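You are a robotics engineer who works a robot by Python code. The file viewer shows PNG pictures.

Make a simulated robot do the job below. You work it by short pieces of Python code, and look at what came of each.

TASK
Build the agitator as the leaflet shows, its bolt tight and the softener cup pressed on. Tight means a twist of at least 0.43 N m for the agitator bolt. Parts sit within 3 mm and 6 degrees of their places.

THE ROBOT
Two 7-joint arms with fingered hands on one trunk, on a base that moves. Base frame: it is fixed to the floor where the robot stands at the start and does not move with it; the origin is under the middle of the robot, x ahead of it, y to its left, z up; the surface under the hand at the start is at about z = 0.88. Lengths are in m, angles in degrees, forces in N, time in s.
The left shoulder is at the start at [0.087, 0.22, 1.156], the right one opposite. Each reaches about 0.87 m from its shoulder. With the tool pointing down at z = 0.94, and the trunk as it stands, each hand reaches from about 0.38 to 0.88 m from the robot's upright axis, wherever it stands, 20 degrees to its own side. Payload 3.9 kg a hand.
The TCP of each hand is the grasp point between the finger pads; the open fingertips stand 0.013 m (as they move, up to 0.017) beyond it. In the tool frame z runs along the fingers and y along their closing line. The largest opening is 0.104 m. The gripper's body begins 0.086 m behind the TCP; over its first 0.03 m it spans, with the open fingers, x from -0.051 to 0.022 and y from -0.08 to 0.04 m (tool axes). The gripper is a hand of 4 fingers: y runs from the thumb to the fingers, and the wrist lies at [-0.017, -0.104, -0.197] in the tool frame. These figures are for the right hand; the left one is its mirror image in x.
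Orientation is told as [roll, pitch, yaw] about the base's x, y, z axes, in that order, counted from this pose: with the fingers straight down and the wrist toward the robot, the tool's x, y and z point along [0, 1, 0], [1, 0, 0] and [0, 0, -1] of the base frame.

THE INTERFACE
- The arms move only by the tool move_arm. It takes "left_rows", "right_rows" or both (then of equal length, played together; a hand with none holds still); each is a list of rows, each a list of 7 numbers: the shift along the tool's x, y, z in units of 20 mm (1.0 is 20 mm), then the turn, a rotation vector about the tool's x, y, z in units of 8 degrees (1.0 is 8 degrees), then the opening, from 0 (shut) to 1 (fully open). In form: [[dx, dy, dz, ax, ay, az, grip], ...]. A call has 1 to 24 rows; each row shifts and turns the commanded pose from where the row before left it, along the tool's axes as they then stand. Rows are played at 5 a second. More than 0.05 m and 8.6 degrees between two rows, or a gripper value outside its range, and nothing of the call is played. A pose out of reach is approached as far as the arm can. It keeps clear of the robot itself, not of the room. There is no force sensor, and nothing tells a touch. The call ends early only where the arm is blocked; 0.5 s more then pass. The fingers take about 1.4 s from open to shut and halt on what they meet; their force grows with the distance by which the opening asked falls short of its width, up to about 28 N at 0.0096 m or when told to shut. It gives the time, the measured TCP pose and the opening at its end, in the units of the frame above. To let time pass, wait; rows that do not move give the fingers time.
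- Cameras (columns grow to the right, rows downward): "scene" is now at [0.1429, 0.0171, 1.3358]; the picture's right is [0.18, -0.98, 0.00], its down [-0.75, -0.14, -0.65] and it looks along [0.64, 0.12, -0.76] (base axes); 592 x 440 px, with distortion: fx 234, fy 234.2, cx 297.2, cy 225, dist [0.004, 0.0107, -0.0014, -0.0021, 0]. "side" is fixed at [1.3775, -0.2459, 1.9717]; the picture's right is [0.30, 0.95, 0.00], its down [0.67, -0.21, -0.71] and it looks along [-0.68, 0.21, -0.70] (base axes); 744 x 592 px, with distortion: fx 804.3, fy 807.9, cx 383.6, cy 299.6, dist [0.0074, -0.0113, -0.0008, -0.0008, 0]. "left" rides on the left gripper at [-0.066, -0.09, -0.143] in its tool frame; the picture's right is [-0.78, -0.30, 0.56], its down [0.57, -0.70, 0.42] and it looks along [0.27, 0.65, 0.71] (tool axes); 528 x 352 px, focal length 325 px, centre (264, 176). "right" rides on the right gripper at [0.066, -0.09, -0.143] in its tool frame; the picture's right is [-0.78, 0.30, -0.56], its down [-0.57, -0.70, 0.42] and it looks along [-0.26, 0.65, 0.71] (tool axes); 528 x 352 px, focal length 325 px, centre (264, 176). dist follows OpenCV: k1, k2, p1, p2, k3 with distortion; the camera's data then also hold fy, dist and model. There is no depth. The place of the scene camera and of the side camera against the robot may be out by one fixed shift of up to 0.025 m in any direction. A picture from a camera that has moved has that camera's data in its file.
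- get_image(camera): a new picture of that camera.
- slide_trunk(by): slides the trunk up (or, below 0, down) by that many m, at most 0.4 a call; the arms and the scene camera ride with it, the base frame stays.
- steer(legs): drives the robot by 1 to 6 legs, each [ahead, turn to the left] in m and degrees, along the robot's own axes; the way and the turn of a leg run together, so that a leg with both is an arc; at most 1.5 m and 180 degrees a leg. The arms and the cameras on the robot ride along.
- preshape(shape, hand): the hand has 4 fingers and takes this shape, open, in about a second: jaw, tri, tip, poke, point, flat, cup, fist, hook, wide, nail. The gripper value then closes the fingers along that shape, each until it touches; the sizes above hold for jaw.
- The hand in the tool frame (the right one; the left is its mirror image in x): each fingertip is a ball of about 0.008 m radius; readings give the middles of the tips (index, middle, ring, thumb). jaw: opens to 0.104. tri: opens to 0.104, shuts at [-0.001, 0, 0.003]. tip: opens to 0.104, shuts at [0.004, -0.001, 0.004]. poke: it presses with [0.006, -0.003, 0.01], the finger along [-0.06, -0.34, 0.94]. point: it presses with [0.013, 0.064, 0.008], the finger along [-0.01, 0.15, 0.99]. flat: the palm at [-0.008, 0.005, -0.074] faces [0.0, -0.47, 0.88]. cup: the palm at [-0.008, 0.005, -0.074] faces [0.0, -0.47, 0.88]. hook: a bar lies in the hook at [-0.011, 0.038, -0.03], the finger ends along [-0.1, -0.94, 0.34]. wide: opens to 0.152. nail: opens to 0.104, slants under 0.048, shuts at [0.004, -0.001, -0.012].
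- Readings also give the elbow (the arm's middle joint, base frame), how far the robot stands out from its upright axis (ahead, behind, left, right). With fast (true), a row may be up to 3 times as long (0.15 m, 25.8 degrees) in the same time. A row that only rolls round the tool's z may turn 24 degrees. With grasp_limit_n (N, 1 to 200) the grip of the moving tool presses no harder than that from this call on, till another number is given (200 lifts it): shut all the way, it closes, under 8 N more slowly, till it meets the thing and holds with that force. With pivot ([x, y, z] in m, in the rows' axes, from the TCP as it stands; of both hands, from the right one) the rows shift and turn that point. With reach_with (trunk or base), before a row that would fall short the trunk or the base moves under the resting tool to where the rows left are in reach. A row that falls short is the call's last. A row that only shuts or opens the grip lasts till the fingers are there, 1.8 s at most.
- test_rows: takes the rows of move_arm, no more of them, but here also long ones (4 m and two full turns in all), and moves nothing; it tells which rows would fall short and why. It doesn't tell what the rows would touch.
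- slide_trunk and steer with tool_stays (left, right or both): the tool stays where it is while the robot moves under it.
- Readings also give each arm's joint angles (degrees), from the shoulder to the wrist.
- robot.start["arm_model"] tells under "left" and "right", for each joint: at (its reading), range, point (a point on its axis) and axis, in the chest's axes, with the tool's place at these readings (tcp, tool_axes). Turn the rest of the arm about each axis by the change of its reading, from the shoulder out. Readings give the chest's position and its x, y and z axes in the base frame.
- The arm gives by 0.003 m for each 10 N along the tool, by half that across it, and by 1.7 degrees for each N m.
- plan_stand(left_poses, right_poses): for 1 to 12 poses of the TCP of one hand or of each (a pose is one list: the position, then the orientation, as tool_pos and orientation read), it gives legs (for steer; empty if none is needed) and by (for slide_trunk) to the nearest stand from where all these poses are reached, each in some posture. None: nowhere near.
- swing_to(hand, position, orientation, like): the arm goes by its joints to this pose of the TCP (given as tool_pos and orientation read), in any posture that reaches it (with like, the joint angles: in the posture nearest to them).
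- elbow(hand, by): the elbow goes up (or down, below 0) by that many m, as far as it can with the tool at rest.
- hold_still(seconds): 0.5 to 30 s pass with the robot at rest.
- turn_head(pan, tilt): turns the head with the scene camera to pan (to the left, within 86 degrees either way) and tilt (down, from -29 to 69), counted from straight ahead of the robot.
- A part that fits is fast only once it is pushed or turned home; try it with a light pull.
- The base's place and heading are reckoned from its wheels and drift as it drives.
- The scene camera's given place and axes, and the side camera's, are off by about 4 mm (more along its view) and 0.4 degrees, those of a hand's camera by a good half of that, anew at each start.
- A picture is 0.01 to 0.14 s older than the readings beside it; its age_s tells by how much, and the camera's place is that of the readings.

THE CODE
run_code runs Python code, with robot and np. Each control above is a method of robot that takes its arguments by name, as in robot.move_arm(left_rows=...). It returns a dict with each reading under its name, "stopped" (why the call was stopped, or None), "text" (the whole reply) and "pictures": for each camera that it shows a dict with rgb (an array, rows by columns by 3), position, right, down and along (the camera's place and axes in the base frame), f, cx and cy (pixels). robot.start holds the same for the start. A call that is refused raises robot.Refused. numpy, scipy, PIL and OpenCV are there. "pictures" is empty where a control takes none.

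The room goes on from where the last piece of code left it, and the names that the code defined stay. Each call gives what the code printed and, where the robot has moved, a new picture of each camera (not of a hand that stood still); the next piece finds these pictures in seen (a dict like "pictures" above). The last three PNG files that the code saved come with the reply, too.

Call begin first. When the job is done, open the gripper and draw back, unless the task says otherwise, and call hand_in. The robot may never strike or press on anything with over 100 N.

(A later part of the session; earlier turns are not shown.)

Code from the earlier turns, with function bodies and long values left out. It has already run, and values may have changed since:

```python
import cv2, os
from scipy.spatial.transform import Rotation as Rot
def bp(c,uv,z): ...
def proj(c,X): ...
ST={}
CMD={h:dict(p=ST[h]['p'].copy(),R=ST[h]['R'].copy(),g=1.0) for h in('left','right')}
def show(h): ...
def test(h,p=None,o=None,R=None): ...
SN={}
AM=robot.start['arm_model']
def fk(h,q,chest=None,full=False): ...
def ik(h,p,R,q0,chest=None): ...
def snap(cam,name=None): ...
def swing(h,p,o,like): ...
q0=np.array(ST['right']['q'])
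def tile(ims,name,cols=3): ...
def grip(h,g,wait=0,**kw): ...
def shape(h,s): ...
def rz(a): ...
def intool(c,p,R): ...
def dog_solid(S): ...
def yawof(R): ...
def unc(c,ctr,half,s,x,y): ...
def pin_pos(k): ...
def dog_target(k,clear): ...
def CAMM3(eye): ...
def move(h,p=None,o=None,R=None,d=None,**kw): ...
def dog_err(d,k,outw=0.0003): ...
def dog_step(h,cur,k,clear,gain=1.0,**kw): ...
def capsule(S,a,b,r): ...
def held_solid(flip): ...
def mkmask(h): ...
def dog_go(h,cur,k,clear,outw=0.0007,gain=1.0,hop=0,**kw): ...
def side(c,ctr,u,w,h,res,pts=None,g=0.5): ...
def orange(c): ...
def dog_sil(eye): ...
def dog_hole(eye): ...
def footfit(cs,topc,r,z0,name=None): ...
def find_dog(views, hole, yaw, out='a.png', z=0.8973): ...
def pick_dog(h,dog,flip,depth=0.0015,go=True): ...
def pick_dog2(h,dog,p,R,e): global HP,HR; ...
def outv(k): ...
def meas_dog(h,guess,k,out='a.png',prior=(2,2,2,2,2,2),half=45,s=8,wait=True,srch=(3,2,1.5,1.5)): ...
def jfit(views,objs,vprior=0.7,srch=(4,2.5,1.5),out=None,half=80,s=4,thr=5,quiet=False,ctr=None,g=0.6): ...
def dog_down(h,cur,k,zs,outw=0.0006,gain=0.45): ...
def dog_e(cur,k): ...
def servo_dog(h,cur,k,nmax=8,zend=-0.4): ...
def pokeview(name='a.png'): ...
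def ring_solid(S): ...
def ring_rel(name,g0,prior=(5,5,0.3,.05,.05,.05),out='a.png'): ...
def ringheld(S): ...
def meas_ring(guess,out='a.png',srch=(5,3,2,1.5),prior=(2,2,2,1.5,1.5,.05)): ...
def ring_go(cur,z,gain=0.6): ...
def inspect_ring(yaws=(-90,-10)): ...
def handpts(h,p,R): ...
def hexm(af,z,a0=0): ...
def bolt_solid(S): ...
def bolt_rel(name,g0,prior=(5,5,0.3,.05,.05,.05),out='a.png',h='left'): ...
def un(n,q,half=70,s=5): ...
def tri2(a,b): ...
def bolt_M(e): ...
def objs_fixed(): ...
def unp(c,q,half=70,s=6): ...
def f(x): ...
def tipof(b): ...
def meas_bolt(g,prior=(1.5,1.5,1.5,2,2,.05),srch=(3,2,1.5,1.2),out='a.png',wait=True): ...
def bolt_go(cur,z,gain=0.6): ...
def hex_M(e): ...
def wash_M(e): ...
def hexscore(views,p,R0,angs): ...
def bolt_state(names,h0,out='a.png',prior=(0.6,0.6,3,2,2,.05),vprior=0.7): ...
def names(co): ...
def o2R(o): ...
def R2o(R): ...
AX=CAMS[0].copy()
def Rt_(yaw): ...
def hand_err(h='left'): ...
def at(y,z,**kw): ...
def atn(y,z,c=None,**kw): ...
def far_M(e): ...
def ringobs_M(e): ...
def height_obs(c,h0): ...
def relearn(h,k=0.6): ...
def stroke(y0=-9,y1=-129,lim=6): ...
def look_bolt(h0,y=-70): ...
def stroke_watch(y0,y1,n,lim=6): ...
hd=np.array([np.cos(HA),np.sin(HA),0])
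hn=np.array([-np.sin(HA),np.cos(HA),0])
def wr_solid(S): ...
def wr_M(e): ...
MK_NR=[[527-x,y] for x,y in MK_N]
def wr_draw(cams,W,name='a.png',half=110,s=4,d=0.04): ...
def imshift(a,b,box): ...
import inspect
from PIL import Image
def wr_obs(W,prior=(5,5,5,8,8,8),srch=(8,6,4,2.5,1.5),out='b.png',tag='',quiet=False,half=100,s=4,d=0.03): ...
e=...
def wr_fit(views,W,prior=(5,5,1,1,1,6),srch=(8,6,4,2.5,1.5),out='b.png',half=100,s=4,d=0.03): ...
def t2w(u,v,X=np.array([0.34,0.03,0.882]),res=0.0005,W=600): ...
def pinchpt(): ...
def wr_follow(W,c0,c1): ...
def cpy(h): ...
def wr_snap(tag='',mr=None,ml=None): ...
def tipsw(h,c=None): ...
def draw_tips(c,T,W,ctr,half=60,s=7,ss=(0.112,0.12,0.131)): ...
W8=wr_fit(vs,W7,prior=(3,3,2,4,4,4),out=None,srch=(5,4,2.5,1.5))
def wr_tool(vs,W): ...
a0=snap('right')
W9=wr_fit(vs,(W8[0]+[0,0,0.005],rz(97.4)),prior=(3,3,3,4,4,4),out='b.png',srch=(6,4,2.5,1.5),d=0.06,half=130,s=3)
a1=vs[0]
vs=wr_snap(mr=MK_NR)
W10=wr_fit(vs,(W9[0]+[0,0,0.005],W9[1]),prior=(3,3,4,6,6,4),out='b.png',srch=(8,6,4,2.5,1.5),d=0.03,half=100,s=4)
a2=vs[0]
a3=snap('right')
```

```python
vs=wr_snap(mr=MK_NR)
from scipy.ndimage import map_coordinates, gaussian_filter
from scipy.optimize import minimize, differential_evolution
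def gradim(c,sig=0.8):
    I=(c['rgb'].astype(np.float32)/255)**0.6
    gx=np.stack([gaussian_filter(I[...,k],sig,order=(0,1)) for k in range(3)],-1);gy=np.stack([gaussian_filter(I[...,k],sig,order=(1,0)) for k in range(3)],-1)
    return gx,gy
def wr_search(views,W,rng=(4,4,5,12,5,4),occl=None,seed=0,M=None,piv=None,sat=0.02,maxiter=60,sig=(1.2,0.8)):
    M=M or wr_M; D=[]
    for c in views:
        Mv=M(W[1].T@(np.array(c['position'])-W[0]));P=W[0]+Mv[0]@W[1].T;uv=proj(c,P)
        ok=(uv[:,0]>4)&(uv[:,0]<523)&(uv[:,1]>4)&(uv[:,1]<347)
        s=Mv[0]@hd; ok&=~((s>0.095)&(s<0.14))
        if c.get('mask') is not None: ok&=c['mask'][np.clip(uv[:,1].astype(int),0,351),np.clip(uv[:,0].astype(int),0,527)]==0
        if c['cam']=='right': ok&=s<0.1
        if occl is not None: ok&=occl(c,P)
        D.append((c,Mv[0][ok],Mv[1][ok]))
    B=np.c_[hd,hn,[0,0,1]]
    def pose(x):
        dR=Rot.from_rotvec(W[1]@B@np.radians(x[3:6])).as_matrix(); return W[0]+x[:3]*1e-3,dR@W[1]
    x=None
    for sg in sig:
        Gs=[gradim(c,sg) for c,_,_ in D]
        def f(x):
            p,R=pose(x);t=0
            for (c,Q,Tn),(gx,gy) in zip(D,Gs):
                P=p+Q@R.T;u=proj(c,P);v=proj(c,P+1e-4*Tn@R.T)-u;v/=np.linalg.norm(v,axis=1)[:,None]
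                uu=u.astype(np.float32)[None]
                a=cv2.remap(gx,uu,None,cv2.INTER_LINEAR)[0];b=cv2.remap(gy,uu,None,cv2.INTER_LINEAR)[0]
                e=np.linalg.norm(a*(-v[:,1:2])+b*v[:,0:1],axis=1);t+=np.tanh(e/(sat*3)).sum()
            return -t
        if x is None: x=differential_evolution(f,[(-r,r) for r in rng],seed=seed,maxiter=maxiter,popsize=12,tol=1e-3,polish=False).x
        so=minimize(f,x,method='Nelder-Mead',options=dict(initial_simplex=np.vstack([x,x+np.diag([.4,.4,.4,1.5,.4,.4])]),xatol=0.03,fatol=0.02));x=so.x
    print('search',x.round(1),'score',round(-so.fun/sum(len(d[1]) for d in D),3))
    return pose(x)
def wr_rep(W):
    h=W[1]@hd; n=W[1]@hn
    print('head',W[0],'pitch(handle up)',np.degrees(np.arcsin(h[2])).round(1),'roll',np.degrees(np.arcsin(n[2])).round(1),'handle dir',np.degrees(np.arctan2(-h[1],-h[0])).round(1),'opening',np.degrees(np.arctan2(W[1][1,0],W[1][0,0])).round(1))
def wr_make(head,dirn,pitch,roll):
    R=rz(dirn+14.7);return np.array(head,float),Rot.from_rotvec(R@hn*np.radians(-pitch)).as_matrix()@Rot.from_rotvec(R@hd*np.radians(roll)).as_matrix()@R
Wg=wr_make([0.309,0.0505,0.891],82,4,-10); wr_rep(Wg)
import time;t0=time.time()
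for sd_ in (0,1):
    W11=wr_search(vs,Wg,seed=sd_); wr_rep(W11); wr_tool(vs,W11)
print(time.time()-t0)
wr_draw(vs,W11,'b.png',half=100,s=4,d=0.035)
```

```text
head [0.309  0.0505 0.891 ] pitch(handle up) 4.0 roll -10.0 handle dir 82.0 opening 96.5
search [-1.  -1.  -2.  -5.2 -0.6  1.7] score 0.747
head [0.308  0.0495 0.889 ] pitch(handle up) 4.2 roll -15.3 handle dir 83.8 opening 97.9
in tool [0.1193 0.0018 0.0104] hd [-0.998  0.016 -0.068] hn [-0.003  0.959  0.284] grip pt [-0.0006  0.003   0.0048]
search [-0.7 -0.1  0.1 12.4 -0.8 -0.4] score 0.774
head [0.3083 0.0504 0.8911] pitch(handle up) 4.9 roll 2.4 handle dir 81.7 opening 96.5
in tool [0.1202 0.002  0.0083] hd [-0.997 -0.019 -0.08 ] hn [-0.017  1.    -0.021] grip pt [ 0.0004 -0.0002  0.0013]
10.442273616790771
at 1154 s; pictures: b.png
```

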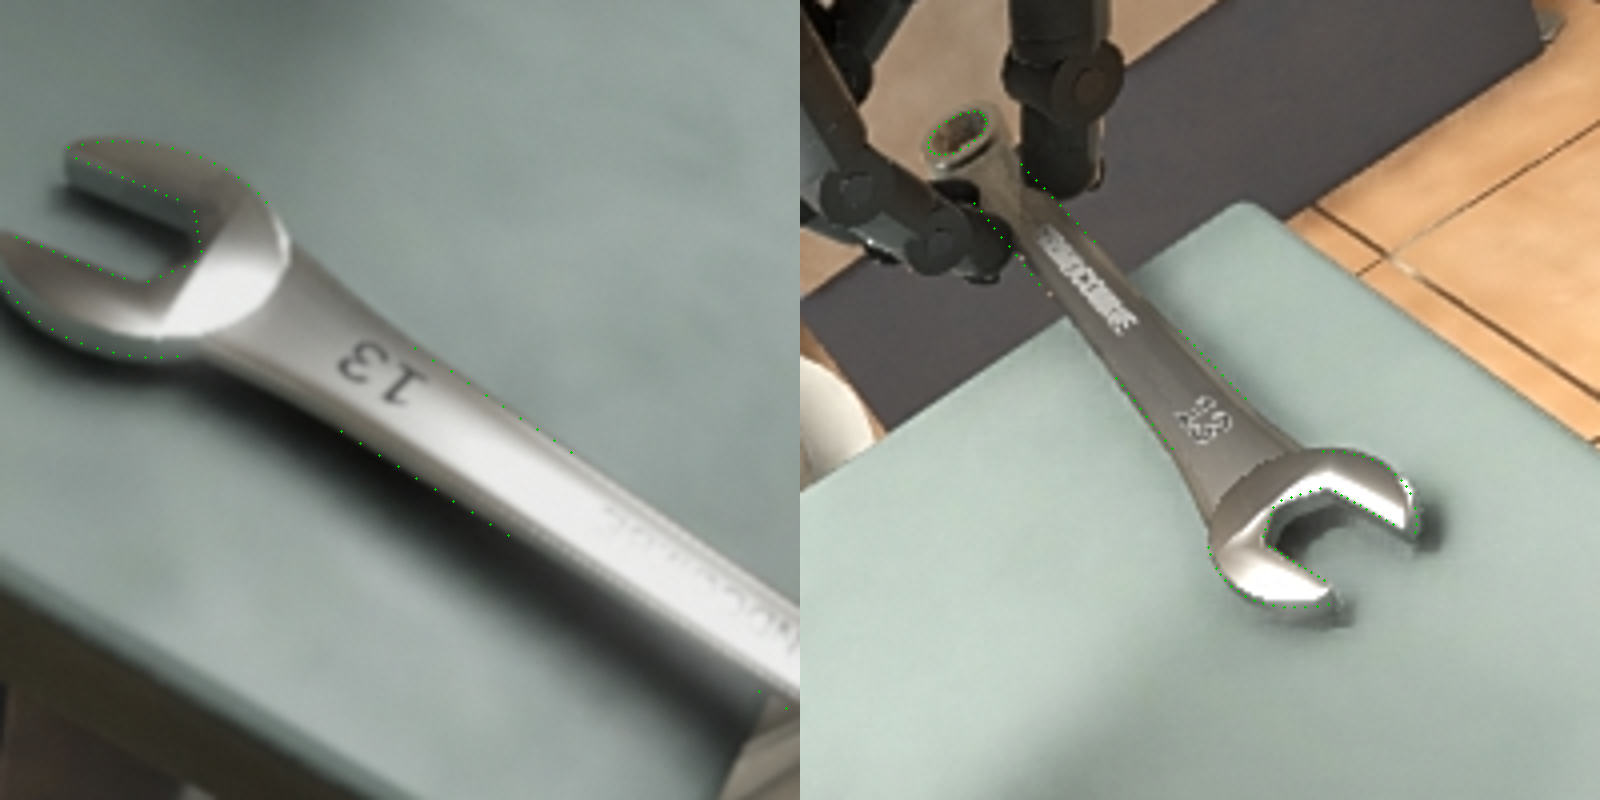

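```python
def head_px(c):
    # bright/dark independent: ECC on head region with gradient images
    return None
move('right',d=[0,0.0,0.008],n=2,learn=False); robot.hold_still(seconds=0.5)
b0=snap('right'); robot.hold_still(seconds=4); b1=snap('right'); print('20N',imshift(b0,b1,(10,75,130,160)))
grip('right',0.0,1,grasp_limit_n=200); print(ST['right']['gap'],ST['right']['tips'].tolist())
b2=snap('right'); robot.hold_still(seconds=4); b3=snap('right'); print('jump',imshift(b1,b2,(10,75,130,160)),'28N',imshift(b2,b3,(10,75,130,160)))
print(ST['right']['gap'],ST['right']['tips'].tolist())
tile([np.array(Image.fromarray(c['rgb'][50:280,0:300]).resize((900,690),Image.BICUBIC)) for c in (b0,b1,b2,b3)],'a.png',cols=2)
```

```text
20N [-0.9057 -1.6198]
0.0057 [[0.0071, 0.0062, 0.0024], [-0.0107, 0.0034, 0.0003], [-0.0301, -0.0053, -0.0637], [0.0003, -0.0017, -0.001]]
jump [15.2172  9.9305] 28N [-0.0017 -0.3286]
0.0057 [[0.0071, 0.0062, 0.0024], [-0.0107, 0.0034, 0.0003], [-0.0301, -0.0053, -0.0637], [0.0003, -0.0017, -0.001]]
at 1165 s; pictures: scene, right, side, a.png
```

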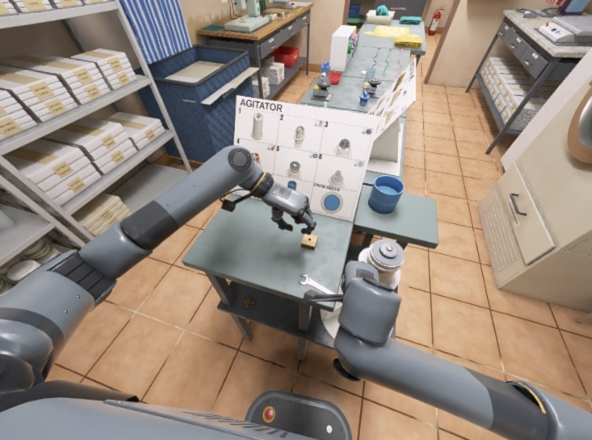

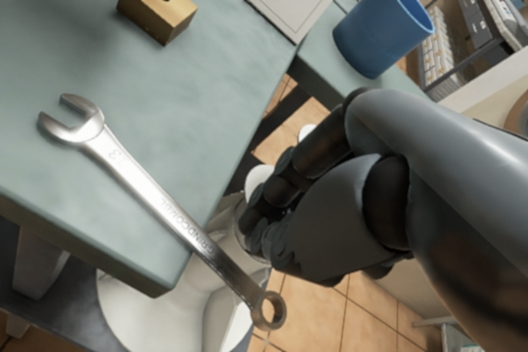

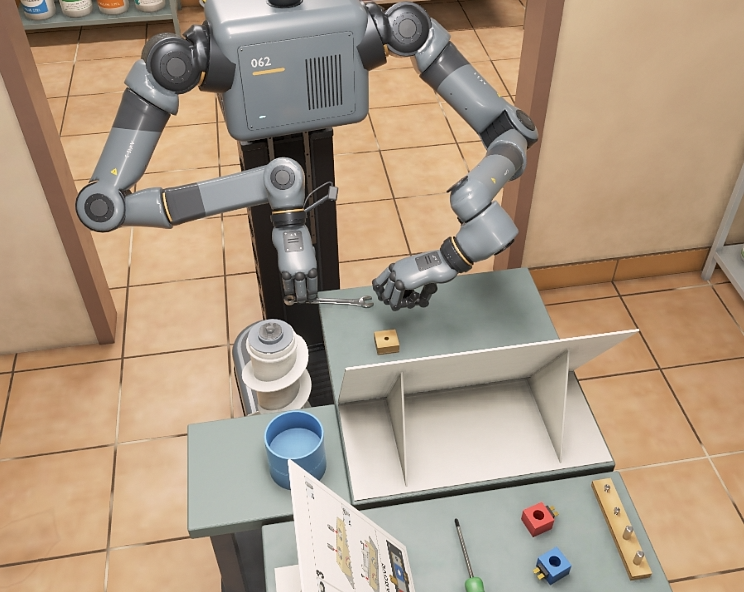

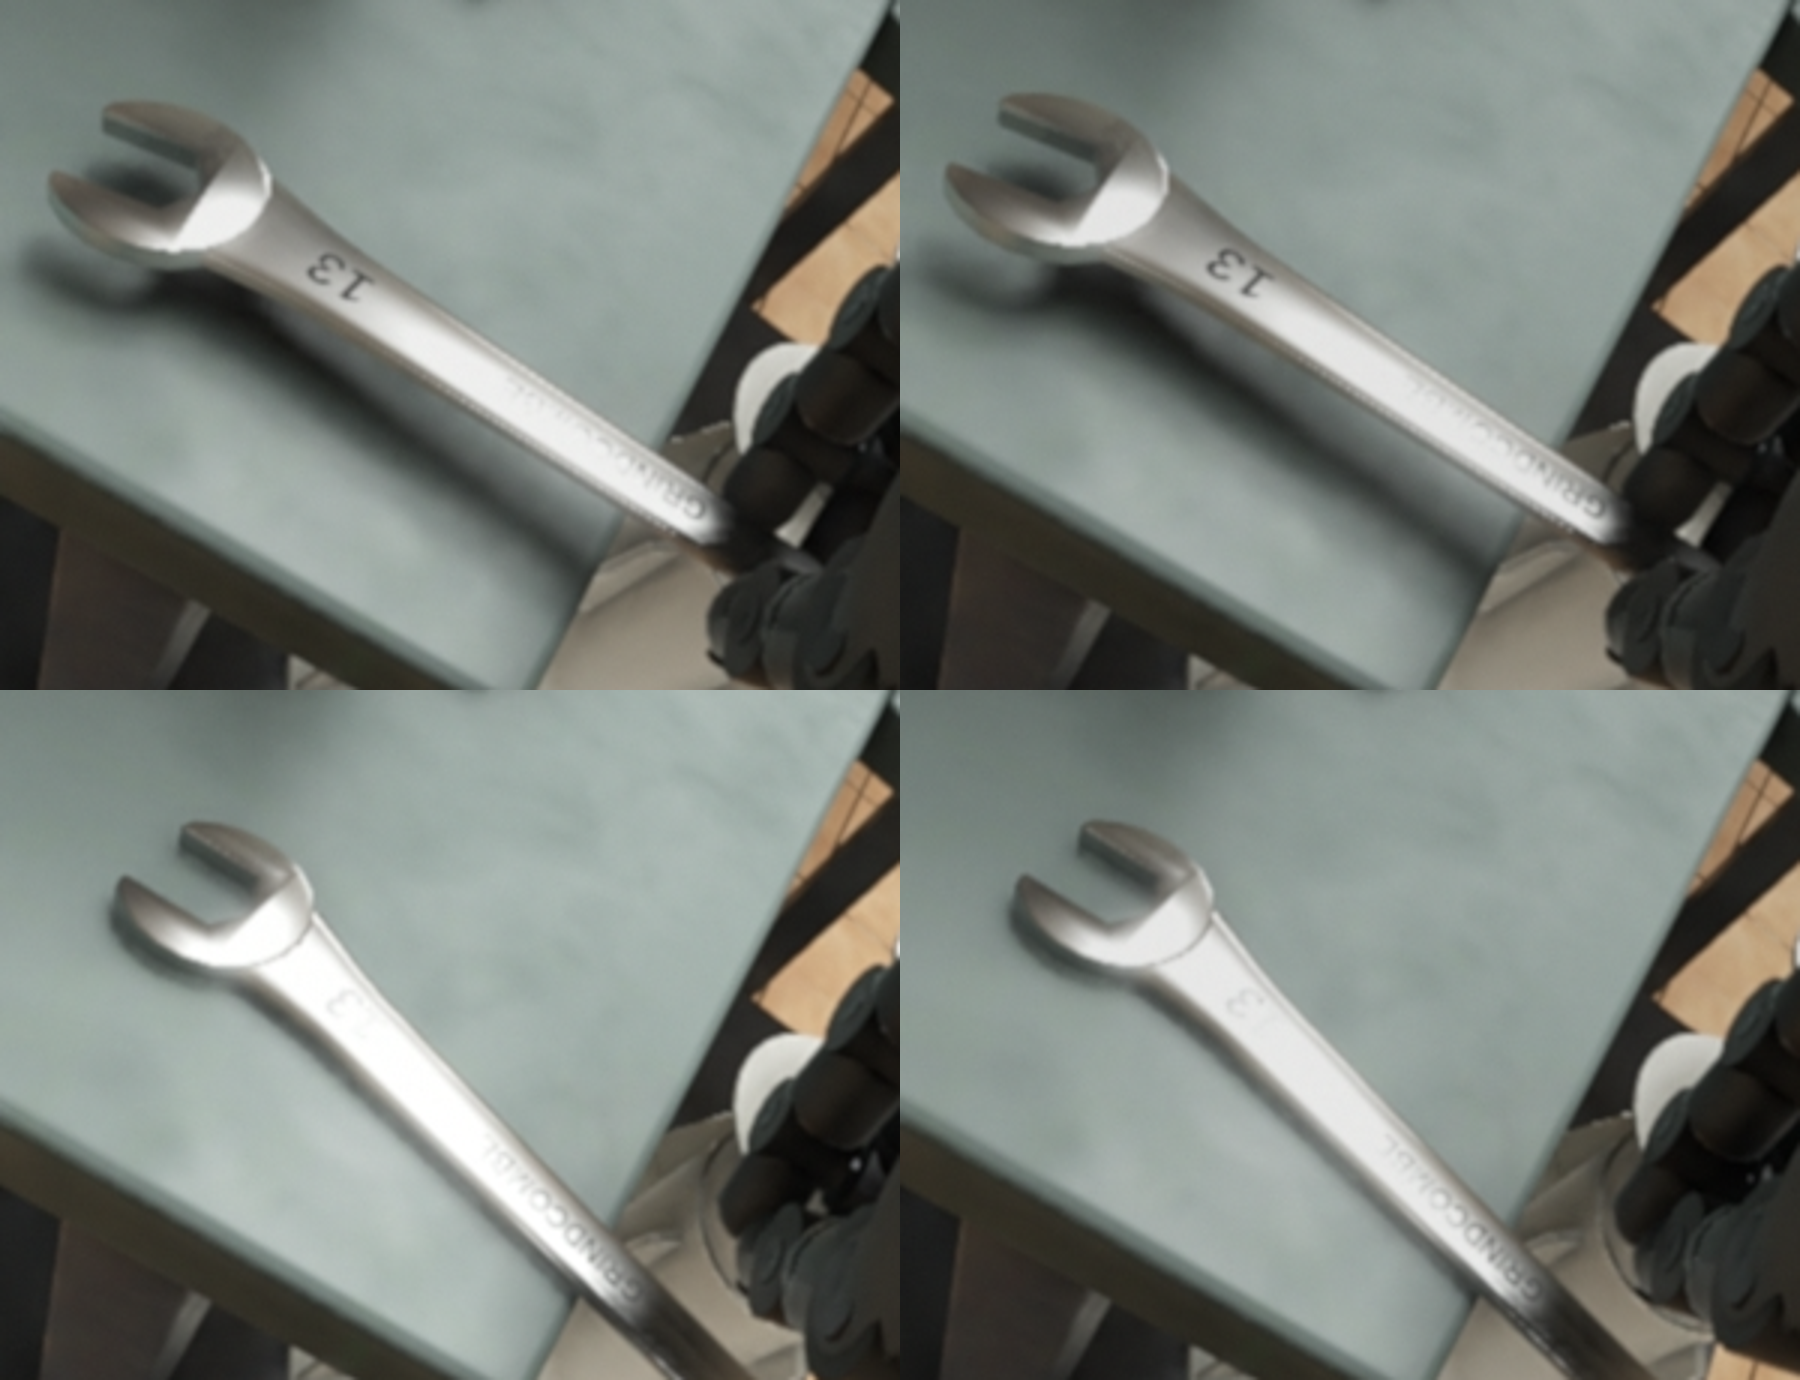

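```python
move('right',d=[0,0,0.035],n=3,learn=False); robot.hold_still(seconds=0.5)
vs=wr_snap(mr=MK_NR)
h_=bp(vs[1],[0,0],0.887) if False else None
Wg=wr_make([0.318,0.050,0.887],76,0,0)
W12=wr_search(vs,Wg,rng=(10,8,1,1,1,7)); wr_rep(W12)
W12=wr_fit(vs,W12,prior=(2,2,1,1,1,2),srch=(2.5,1.5),d=0.075,half=140,s=3)
print('ring end',W12[0]+W12[1]@hd*0.1512)
am=robot.start['arm_model']['right']; print(am)
```

```text
search [-1.2 -6.9 -0.3  0.3  0.5 -5.7] score 0.752
head [0.3168 0.0431 0.8867] pitch(handle up) -0.5 roll 0.3 handle dir 70.3 opening 85.0
wr [0.3164 0.0425 0.8866] rpy [-0.3 -0.4 84.9] n [65, 122]
view shifts [[0.2, 0.2, -0.4], [-0.1, -0.1, 0.4]]
pitch(handle up) -0.4 roll 0.2 at s=71 [ 0.2924 -0.0243  0.886 ] handle dir 70.2
ring end [ 0.2652 -0.0998  0.8854]
{'at': [80.42, 63.21, -38.36, 91.85, -109.16, 95.65, -139.89], 'range': [[-66.0, 170.0], [-23.0, 147.0], [-147.0, 147.0], [2.0, 144.0], [-164.0, 164.0], [-115.0, 115.0], [-172.0, 172.0]], 'point': [[0.0698, -0.1536, 0.0001], [0.09, -0.218, 0.0164], [0.1494, -0.2806, 0.0253], [0.305, -0.4083, 0.0621], [0.3858, -0.3593, 0.1243], [0.4811, -0.1636, 0.2248], [0.5142, -0.1635, 0.1809]], 'axis': [[-0.0001, -0.9554, 0.2955], [-0.1662, -0.2914, -0.9421], [0.6846, -0.7217, 0.1024], [-0.4533, -0.3115, 0.8351], [0.5484, 0.6412, 0.5368], [-0.515, 0.7647, -0.3873], [0.6017, 0.0007, -0.7987]], 'slides': [False, False, False, False, False, False, False], 'tcp': [0.5855, -0.1466, 0.0283], 'tool_axes': [[-0.0005, 1.0, 0.0005], [1.0, 0.0005, -0.0002], [-0.0002, 0.0005, -1.0]]}
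at 1166 s; pictures: scene, right, side, b.png
```

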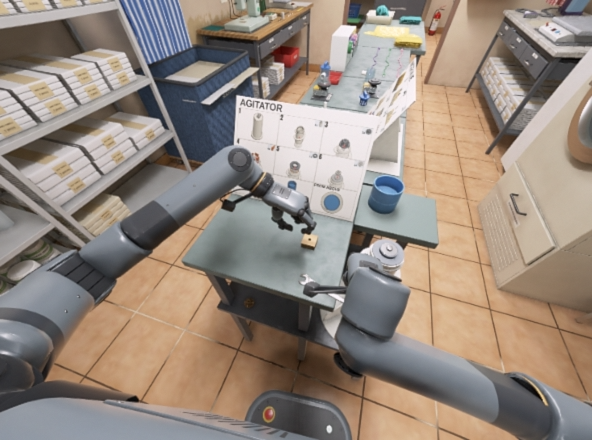

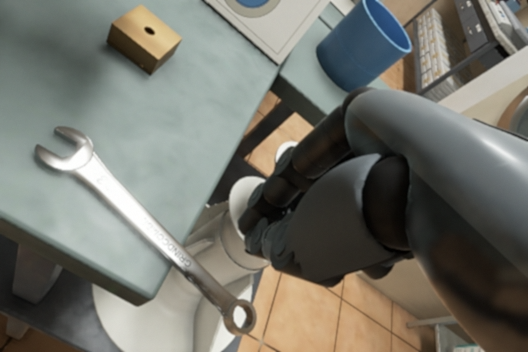

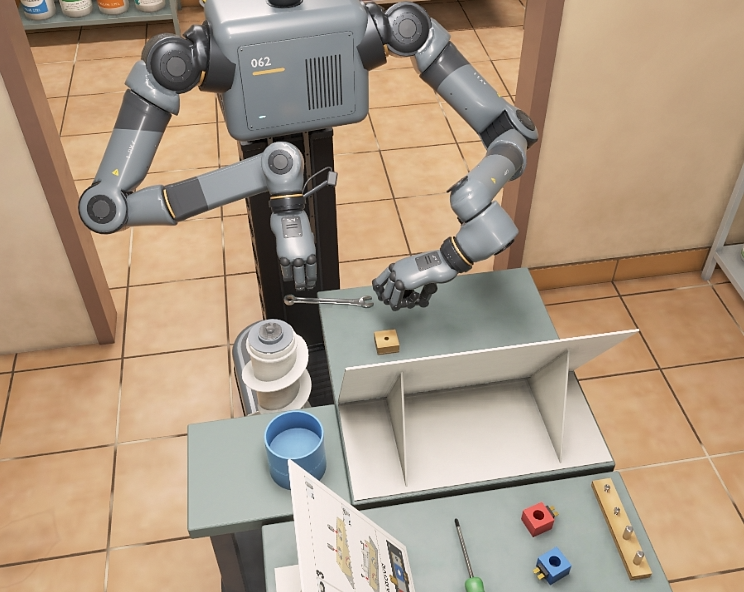

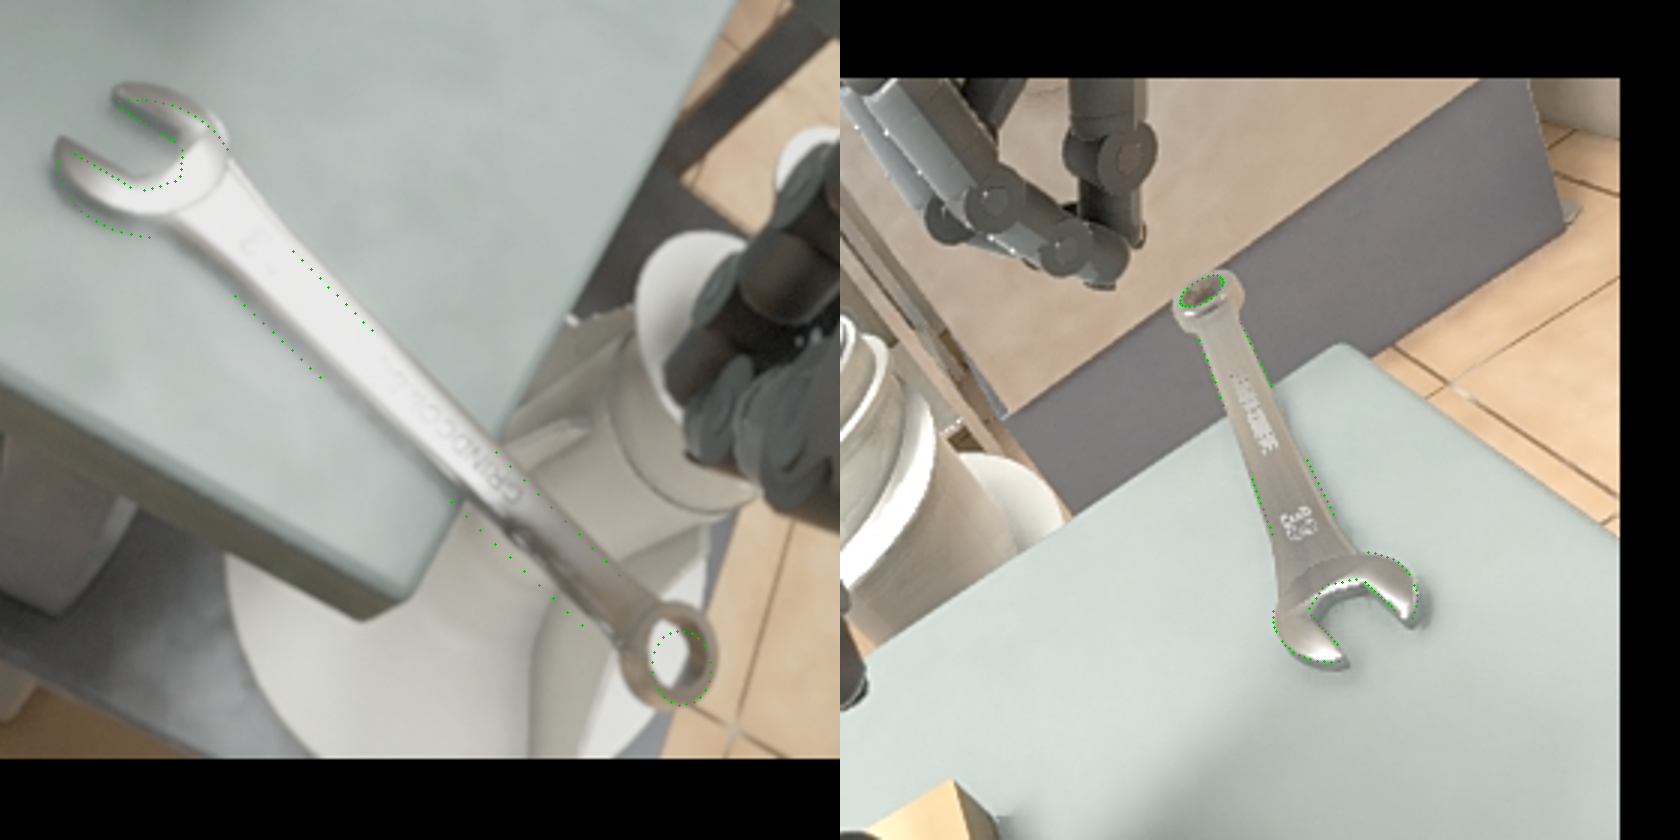

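```python
print({k:v for k,v in ST['r'].items() if 'chest' in k or 'trunk' in k or 'stands' in k or 'out' in k})
print(vs[0]['ep'],CMD['right']['p'],ST['right']['p'],R2o(vs[0]['mR']),R2o(CMD['right']['R']))
print(vs[1]['ep'],CMD['left']['p'],ST['left']['p'],R2o(vs[1]['mR']),R2o(CMD['left']['R']))
```

```text
{"right joints allow a turn about the tool's z of": [10.0, -290.0], 'trunk travel left (down, up)': [-0.7, 0.24], 'stands out': [0.596, 0.235, 0.476, 0.46], 'chest position': [-0.1017, -0.0006, 1.2466], 'chest axes': [[1.0, -0.0013, -0.0001], [0.0013, 1.0, 0.0], [0.0001, 0.0, 1.0]]}
[ 0.2909 -0.0685  0.9418] [ 0.2915 -0.0682  0.9425] [ 0.2901 -0.0695  0.9418] [-0.3211 -1.1203 -7.1678] [ 0.  -1.  -7.2]
[0.4146 0.0749 0.9539] [0.4146 0.0749 0.9545] [0.4145 0.0739 0.9549] [ -0.2825 -15.0229 -94.7861] [ -0.0903 -15.0081 -94.99  ]
at 1166 s; pictures: none, as the robot has not moved
```

```python
def Rh_(psi,a=21.0,pitch=0.0):
    c,s=np.cos(np.radians(psi)),np.sin(np.radians(psi))
    return np.array([[s,0,c],[-c,0,s],[0,-1,0]])@Rot.from_euler('x',pitch,degrees=True).as_matrix()@rz(a)
def allik(h,p,R,n=25,chest=None,seed=0):
    rg=np.random.default_rng(seed);lo,hi=np.array(AM[h]['range']).T;out=[]
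    for i in range(n):
        q,e=ik(h,p,R,lo+(hi-lo)*rg.uniform(0.1,0.9,7),chest)
        if e<0.5:
            m=np.minimum(q-lo,hi-q).min();out.append((m,q,fk(h,q,chest,True)[2]))
    out.sort(key=lambda t:-t[0]);return out
RE=np.array([0.2652,-0.0998,0.8835])
for psi in (30,50,70,90):
    o=allik('right',RE,Rh_(psi))
    print('pick psi',psi,len(o))
    for m,q,P in o[:2]: print('   ',round(m),q.round(0),'elbow',P[3].round(2),'wrist',P[5].round(2))
for phi,psi in ((294,114),(294,84),(264,84),(264,54),(234,54),(234,24),(204,24),(180,0)):
    p=AX+0.151*np.array([np.cos(np.radians(phi)),np.sin(np.radians(phi)),0])+[0,0,0.006]
    o=allik('right',p,Rh_(psi))
    print('phi',phi,'psi',psi,len(o))
    for m,q,P in o[:2]: print('   ',round(m),q.round(0),'elbow',P[3].round(2),'wrist',P[5].round(2))
print(ST['right']['q'])
```

```text
pick psi 30 17
    19 [ -45.   15.  -10.  125. -120.   45.  -43.] elbow [-0.23 -0.27  1.03] wrist [ 0.11 -0.22  0.99]
    19 [ -39.   32.  -15.  125. -118.   33.  -29.] elbow [-0.2  -0.36  1.05] wrist [ 0.11 -0.22  0.99]
pick psi 50 18
    26 [-31.  38. -13. 118. -98.  48. -50.] elbow [-0.16 -0.39  1.04] wrist [ 0.16 -0.26  0.99]
    26 [ -34.   27.   -7.  118. -104.   57.  -52.] elbow [-0.18 -0.34  1.02] wrist [ 0.16 -0.26  0.99]
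pick psi 70 15
    35 [-19.  42. -14. 109. -88.  65. -62.] elbow [-0.1  -0.41  1.03] wrist [ 0.22 -0.29  0.99]
    35 [-17.  48. -19. 109. -83.  59. -63.] elbow [-0.09 -0.43  1.05] wrist [ 0.22 -0.29  0.99]
pick psi 90 13
    43 [ 11.  67. -49. 101. -58.  59. -81.] elbow [ 0.03 -0.48  1.12] wrist [ 0.29 -0.3   0.99]
    42 [ 17.  71. -59. 102. -51.  54. -84.] elbow [ 0.04 -0.48  1.14] wrist [ 0.29 -0.3   0.99]
phi 294 psi 114 0
phi 294 psi 84 18
    32 [  68.   68. -115.   56.   -2.   82. -109.] elbow [ 0.17 -0.44  1.24] wrist [ 0.47 -0.49  1.06]
    32 [  59.   68.  -99.   54.  -13.   83. -104.] elbow [ 0.16 -0.45  1.21] wrist [ 0.47 -0.49  1.06]
phi 264 psi 84 16
    39 [  58.   84. -102.   75.  -13.   76. -109.] elbow [ 0.1  -0.49  1.25] wrist [ 0.39 -0.51  1.06]
    33 [ 30.  79. -60.  71. -33.  82. -97.] elbow [ 0.07 -0.49  1.2 ] wrist [ 0.39 -0.51  1.06]
phi 264 psi 54 22
    52 [-11.  72. -13.  92. -47.  58. -71.] elbow [-0.04 -0.5   1.15] wrist [ 0.29 -0.48  1.06]
    47 [ -3.  89. -35.  97. -23.  48. -86.] elbow [-0.01 -0.51  1.22] wrist [ 0.29 -0.48  1.06]
phi 234 psi 54 20
    39 [-26.  46.  12. 105. -75.  73. -61.] elbow [-0.13 -0.43  1.07] wrist [ 0.22 -0.45  1.06]
    39 [-26.  47.  11. 105. -74.  73. -61.] elbow [-0.13 -0.44  1.07] wrist [ 0.22 -0.45  1.06]
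phi 234 psi 24 19
    22 [-42.  44.  12. 122. -87.  42. -37.] elbow [-0.2  -0.41  1.09] wrist [ 0.14 -0.38  1.06]
    22 [-42.  43.  12. 122. -87.  42. -37.] elbow [-0.2  -0.41  1.09] wrist [ 0.14 -0.38  1.06]
phi 204 psi 24 14
    11 [-53.  54.   4. 133. -90.  25. -32.] elbow [-0.21 -0.44  1.15] wrist [ 0.09 -0.32  1.06]
    11 [-51.  36.   8. 133. -98.  40. -35.] elbow [-0.24 -0.37  1.1 ] wrist [ 0.09 -0.32  1.06]
phi 180 psi 0 0
[20.8, 42.0, -65.0, 140.4, -2.5, -102.5, 82.2]
at 1166 s; pictures: none, as the robot has not moved
```

```python
grip('right',0.25,0,grasp_limit_n=10)
move('right',[0.30,-0.10,1.04],R=Rt_(0))
move('right',[0.36,-0.36,1.10],R=Rt_(15))
q0=np.array(ST['right']['q']); print(q0,ST['right']['elbow'])
pS=np.array([0.33,-0.33,1.10]); qS,e=ik('right',pS,Rh_(40),[-35,35,-13,120,-105,45,-45]); print(qS.round(0),e)
for t in np.linspace(0,1,9):
    p,R,P=fk('right',q0+(qS-q0)*t,None,True); H=handpts('right',p,R); print(round(t,2),p.round(3),'lowest',H[:,2].min().round(3),'elbow',P[3].round(2),'wrist',P[5].round(2))
print(R2o(Rh_(40)), np.abs(o2R(R2o(Rh_(40)))-Rh_(40)).max())
```

```text
Traceback (most recent call last):
  File "code212", line 4, in <module>
    move('right',[0.36,-0.36,1.10],R=Rt_(15))
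    ~~~~^^^^^^^^^^^^^^^^^^^^^^^^^^^^^^^^^^^^^
  File "code66", line 12, in move
    if 'every row' not in t: raise RuntimeError('not played: '+t)
                             ^^^^^^^^^^^^^^^^^^^^^^^^^^^^^^^^^^^^
RuntimeError: not played: right hand would fall short: row 2, 3, 4, 5, 6, 7, 8, 9, 10, 11, 12 (row 2: the arm would meet the robot's body; short by 0.014 m and 1.0 degrees; another posture of the arm reaches the last pose; with reach_with the robot looks for a place from which the rows are in reach)
right fingertips at the last pose, as now bent (base frame): [[0.378, -0.346, 1.097], [0.382, -0.365, 1.097], [0.36, -0.391, 1.155], [0.339, -0.366, 1.097]]
at 1169 s; pictures: scene, right, side
```

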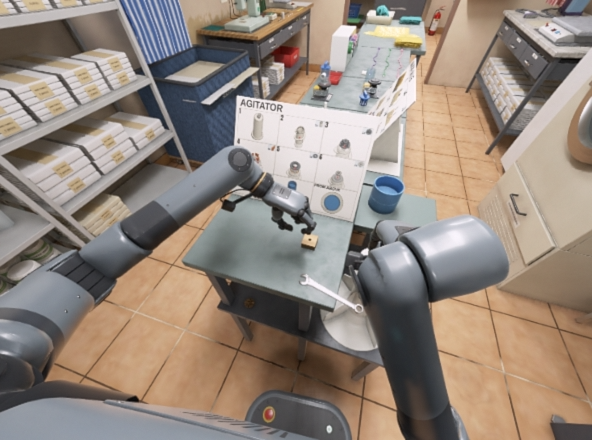

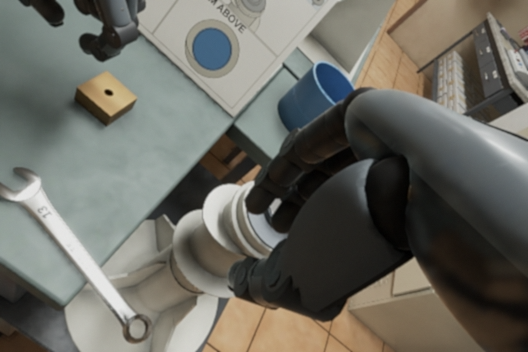

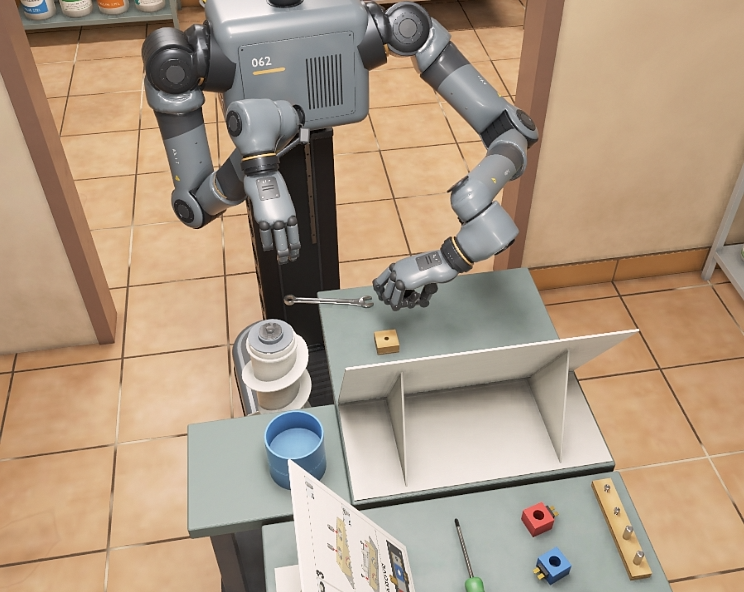

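```python
q0=np.array(ST['right']['q']); print(q0,ST['right']['elbow'])
for p_,y_ in (([0.40,-0.15,1.08],10),([0.42,-0.25,1.10],20),([0.42,-0.34,1.12],30)): print(p_,test('right',np.array(p_),R=Rt_(y_))[:120])
pS=np.array([0.36,-0.33,1.12]); qS,e=ik('right',pS,Rh_(40),[-35,35,-13,120,-105,45,-45]); print(qS.round(0),e)
def path(h,q0,q1):
    for t in np.linspace(0,1,9):
        p,R,P=fk(h,q0+(q1-q0)*t,None,True); H=handpts(h,p,R); print(round(t,2),p.round(3),'lowest',H[:,2].min().round(3),'elbow',P[3].round(2),'wrist',P[5].round(2))
path('right',q0,qS)
print(R2o(Rh_(40)), np.abs(o2R(R2o(Rh_(40)))-Rh_(40)).max())
```

```text
[   3.5    3.8  -38.5  144.   -20.2 -112.7   27.4] [0.0083, -0.2184, 0.9601]
[0.4, -0.15, 1.08] every row is in reach
right fingertips at the last pose, as now bent (base frame): [[0.419, -0.138, 1.077], [0.421, -0.1
[0.42, -0.25, 1.1] every row is in reach
right fingertips at the last pose, as now bent (base frame): [[0.437, -0.234, 1.097], [0.442, -0.2
[0.42, -0.34, 1.12] every row is in reach
right fingertips at the last pose, as now bent (base frame): [[0.433, -0.322, 1.117], [0.443, -0.3
[-23.  56.  30. 112. -70.  74. -33.] 0.003930156161078184
0.0 [ 0.298 -0.102  1.039] lowest 1.026 elbow [ 0.01 -0.22  0.96] wrist [ 0.19 -0.12  1.23]
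0.12 [ 0.376 -0.172  1.052] lowest 1.02 elbow [-0.   -0.26  0.96] wrist [ 0.21 -0.15  1.2 ]
0.25 [ 0.428 -0.245  1.089] lowest 1.042 elbow [-0.02 -0.3   0.97] wrist [ 0.23 -0.19  1.18]
0.38 [ 0.454 -0.298  1.141] lowest 1.072 elbow [-0.04 -0.33  0.98] wrist [ 0.24 -0.24  1.16]
0.5 [ 0.462 -0.319  1.187] lowest 1.068 elbow [-0.05 -0.37  0.99] wrist [ 0.24 -0.29  1.15]
0.62 [ 0.456 -0.314  1.21 ] lowest 1.083 elbow [-0.07 -0.4   1.02] wrist [ 0.24 -0.34  1.15]
0.75 [ 0.439 -0.302  1.199] lowest 1.114 elbow [-0.08 -0.43  1.04] wrist [ 0.24 -0.39  1.17]
0.88 [ 0.408 -0.303  1.162] lowest 1.075 elbow [-0.09 -0.45  1.07] wrist [ 0.23 -0.44  1.19]
1.0 [ 0.36 -0.33  1.12] lowest 1.041 elbow [-0.1  -0.47  1.11] wrist [ 0.22 -0.47  1.22]
[-90.  69. 130.] 3.885780586188048e-16
at 1169 s; pictures: scene, side
```

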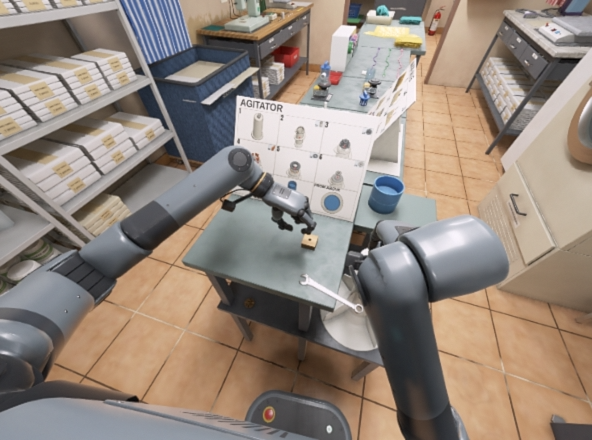

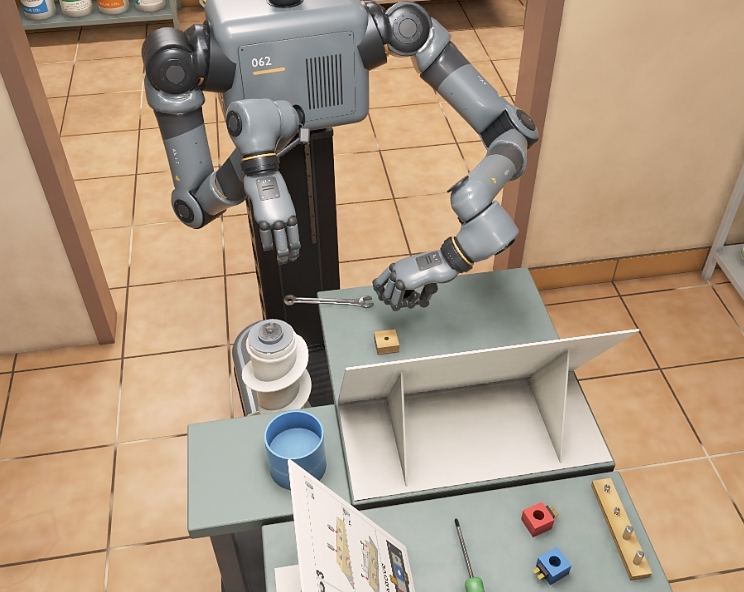

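```python
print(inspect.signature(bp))
sd=SN['sd']
print('door frame foot',bp(sd,[116,338],0.0),bp(sd,[100,345],0.0),bp(sd,[0,355],0.0))
move('right',[0.40,-0.16,1.10],R=Rt_(10))
q0=np.array(ST['right']['q']); path('right',q0,qS)
```

```text
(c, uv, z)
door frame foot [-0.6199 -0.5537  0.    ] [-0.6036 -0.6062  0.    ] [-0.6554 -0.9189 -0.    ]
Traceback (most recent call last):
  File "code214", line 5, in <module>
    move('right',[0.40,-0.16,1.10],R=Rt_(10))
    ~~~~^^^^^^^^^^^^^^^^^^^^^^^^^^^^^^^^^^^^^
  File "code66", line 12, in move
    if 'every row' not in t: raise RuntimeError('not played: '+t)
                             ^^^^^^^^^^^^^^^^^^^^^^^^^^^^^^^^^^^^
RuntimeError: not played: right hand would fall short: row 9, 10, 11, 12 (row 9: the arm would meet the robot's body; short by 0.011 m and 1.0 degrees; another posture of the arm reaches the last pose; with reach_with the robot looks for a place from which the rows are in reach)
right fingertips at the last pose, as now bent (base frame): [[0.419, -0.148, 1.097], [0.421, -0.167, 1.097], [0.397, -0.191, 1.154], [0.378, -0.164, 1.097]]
at 1169 s; pictures: scene, side
```

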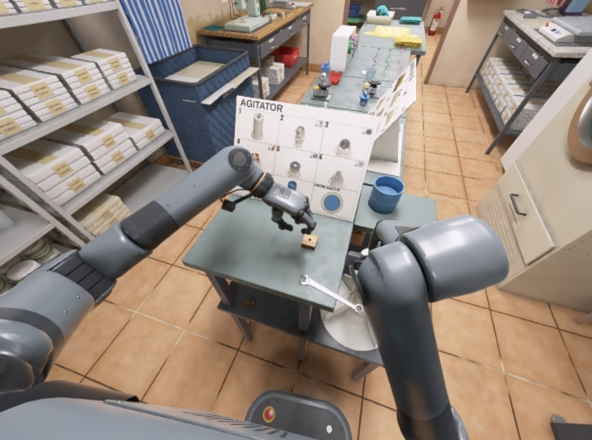

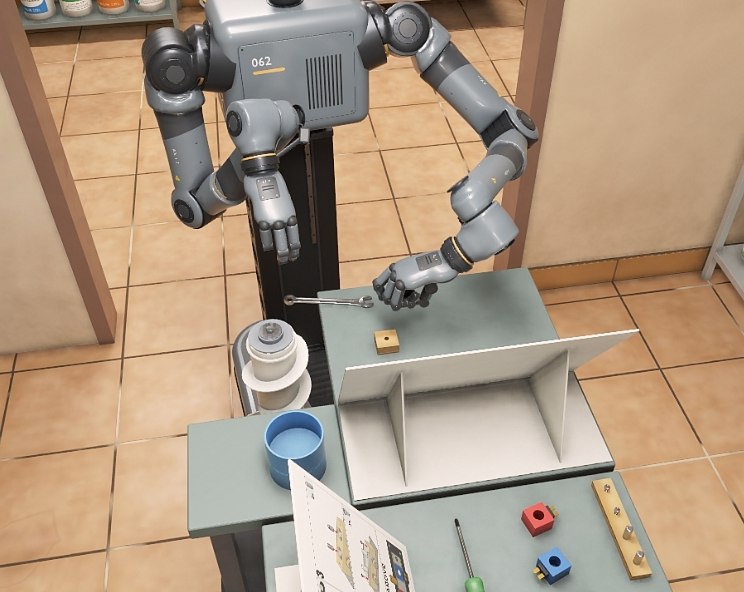

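```python
move('right',[0.42,-0.34,1.12],R=Rt_(30))
q0=np.array(ST['right']['q']); print(q0); path('right',q0,qS)
```

```text
[  20.3   40.3   17.   121.    60.9 -104.8   -6.1]
0.0 [ 0.42  -0.342  1.119] lowest 1.106 elbow [ 0.09 -0.41  1.06] wrist [ 0.33 -0.41  1.31]
0.12 [ 0.476 -0.419  1.147] lowest 1.115 elbow [ 0.07 -0.42  1.06] wrist [ 0.32 -0.44  1.3 ]
0.25 [ 0.496 -0.499  1.204] lowest 1.157 elbow [ 0.04 -0.43  1.06] wrist [ 0.3  -0.46  1.29]
0.38 [ 0.487 -0.545  1.28 ] lowest 1.2 elbow [ 0.02 -0.44  1.06] wrist [ 0.28 -0.47  1.29]
0.5 [ 0.464 -0.535  1.347] lowest 1.207 elbow [-0.01 -0.45  1.06] wrist [ 0.26 -0.47  1.28]
0.62 [ 0.445 -0.475  1.373] lowest 1.22 elbow [-0.03 -0.45  1.07] wrist [ 0.25 -0.48  1.27]
0.75 [ 0.431 -0.398  1.338] lowest 1.227 elbow [-0.06 -0.46  1.08] wrist [ 0.24 -0.47  1.26]
0.88 [ 0.409 -0.34   1.243] lowest 1.153 elbow [-0.08 -0.47  1.09] wrist [ 0.23 -0.47  1.24]
1.0 [ 0.36 -0.33  1.12] lowest 1.041 elbow [-0.1  -0.47  1.11] wrist [ 0.22 -0.47  1.22]
at 1171 s; pictures: scene, right, side
```

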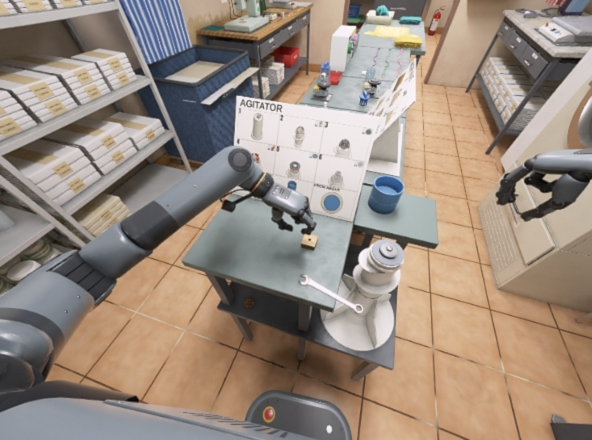

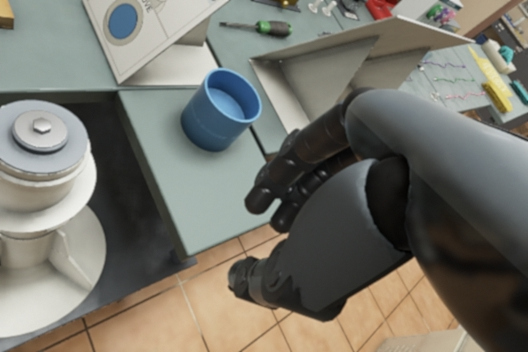

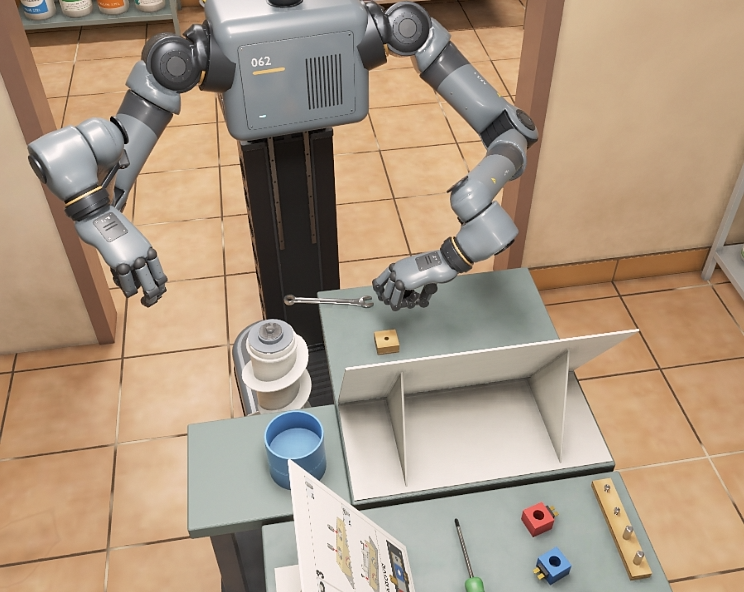

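```python
sc=snap('scene','sc'); print('machine foot',bp(sc,[497,287],0.0),bp(sc,[478,215],0.0),bp(sc,[590,315],0.0))
if bp(sc,[497,287],0.0)[1]<-0.8:
    swing('right',pS,R2o(Rh_(40)),qS)
    shape('right','tip')
    for g_ in (0.2,0.06,0.03,0.2):
        grip('right',g_,1,grasp_limit_n=10); print(g_,ST['right']['gap'],ST['right']['tips'].tolist())
```

```text
machine foot [ 0.9516 -1.145   0.    ] [ 1.616  -1.2222  0.    ] [ 0.8631 -1.602   0.    ]
right p [ 0.3602 -0.3306  1.1193] o [-90.   69.  129.7] gap 0.0247 q [-31.5, 66.2, 29.4, 112.1, -59.4, 64.2, -38.4] elb [-0.1155, -0.4884, 1.1585] t 1176.2
None [ 0.2 -0.6 -0.7]
0.2 0.0221 [[0.0072, 0.0173, 0.0047], [-0.0111, -0.0034, -0.0454], [-0.0301, -0.0075, -0.0541], [-0.0003, -0.0196, 0.0035]]
0.06 0.0046 [[0.0079, 0.0098, 0.0041], [-0.0111, -0.0034, -0.0454], [-0.0301, -0.0075, -0.0541], [0.0002, -0.0106, 0.0033]]
0.03 0.0027 [[0.0072, 0.0079, 0.0032], [-0.0111, -0.0034, -0.0454], [-0.0301, -0.0075, -0.0541], [-0.0006, -0.0098, 0.0029]]
0.2 0.0201 [[0.0079, 0.0174, 0.0045], [-0.0111, -0.0034, -0.0454], [-0.0301, -0.0075, -0.0541], [-0.0005, -0.0188, 0.0025]]
at 1183 s; pictures: scene, right, side
```

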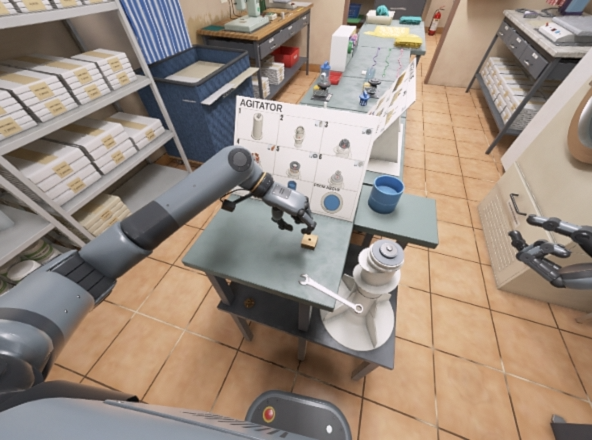

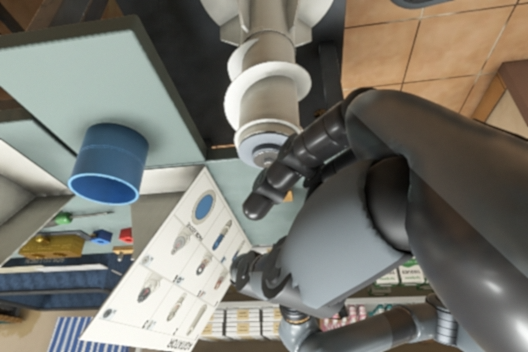

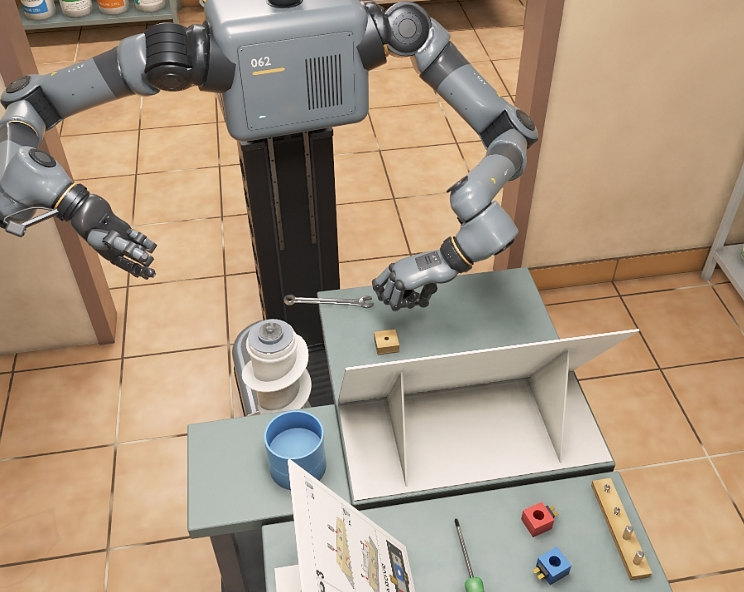

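```python
PSI=42.0; RH=Rh_(PSI,24.0); MID=np.array([0.0037,-0.0005,0.0030]); hdg=np.array([np.cos(np.radians(PSI)),np.sin(np.radians(PSI)),0])
RE=np.array([0.2655,-0.0990,0.8842])
pre=RE-RH@MID-0.045*hdg; print(pre)
move('right',[0.26,-0.22,1.0],R=RH)
move('right',pre+[0,0,0.0],R=RH,step=0.02); robot.hold_still(seconds=0.5); show('right')
a=snap('right','own');b=snap('left','obs')
T=tipsw('right',a)[[0,3]]
tile([draw_tips(b,T,W12,RE,half=70,s=6),draw_tips(a,T,W12,RE-0.02*hdg,half=70,s=6)],'a.png')
```

```text
[ 0.2274 -0.1285  0.8852]
right p [ 0.229  -0.128   0.8853] o [-90.3  66.1 131.8] gap 0.0201 q [-43.5, 42.0, -11.4, 123.1, -91.0, 38.4, -53.0] elb [-0.207, -0.3948, 1.0814] t 1187.0
at 1187 s; pictures: scene, right, side, a.png
```

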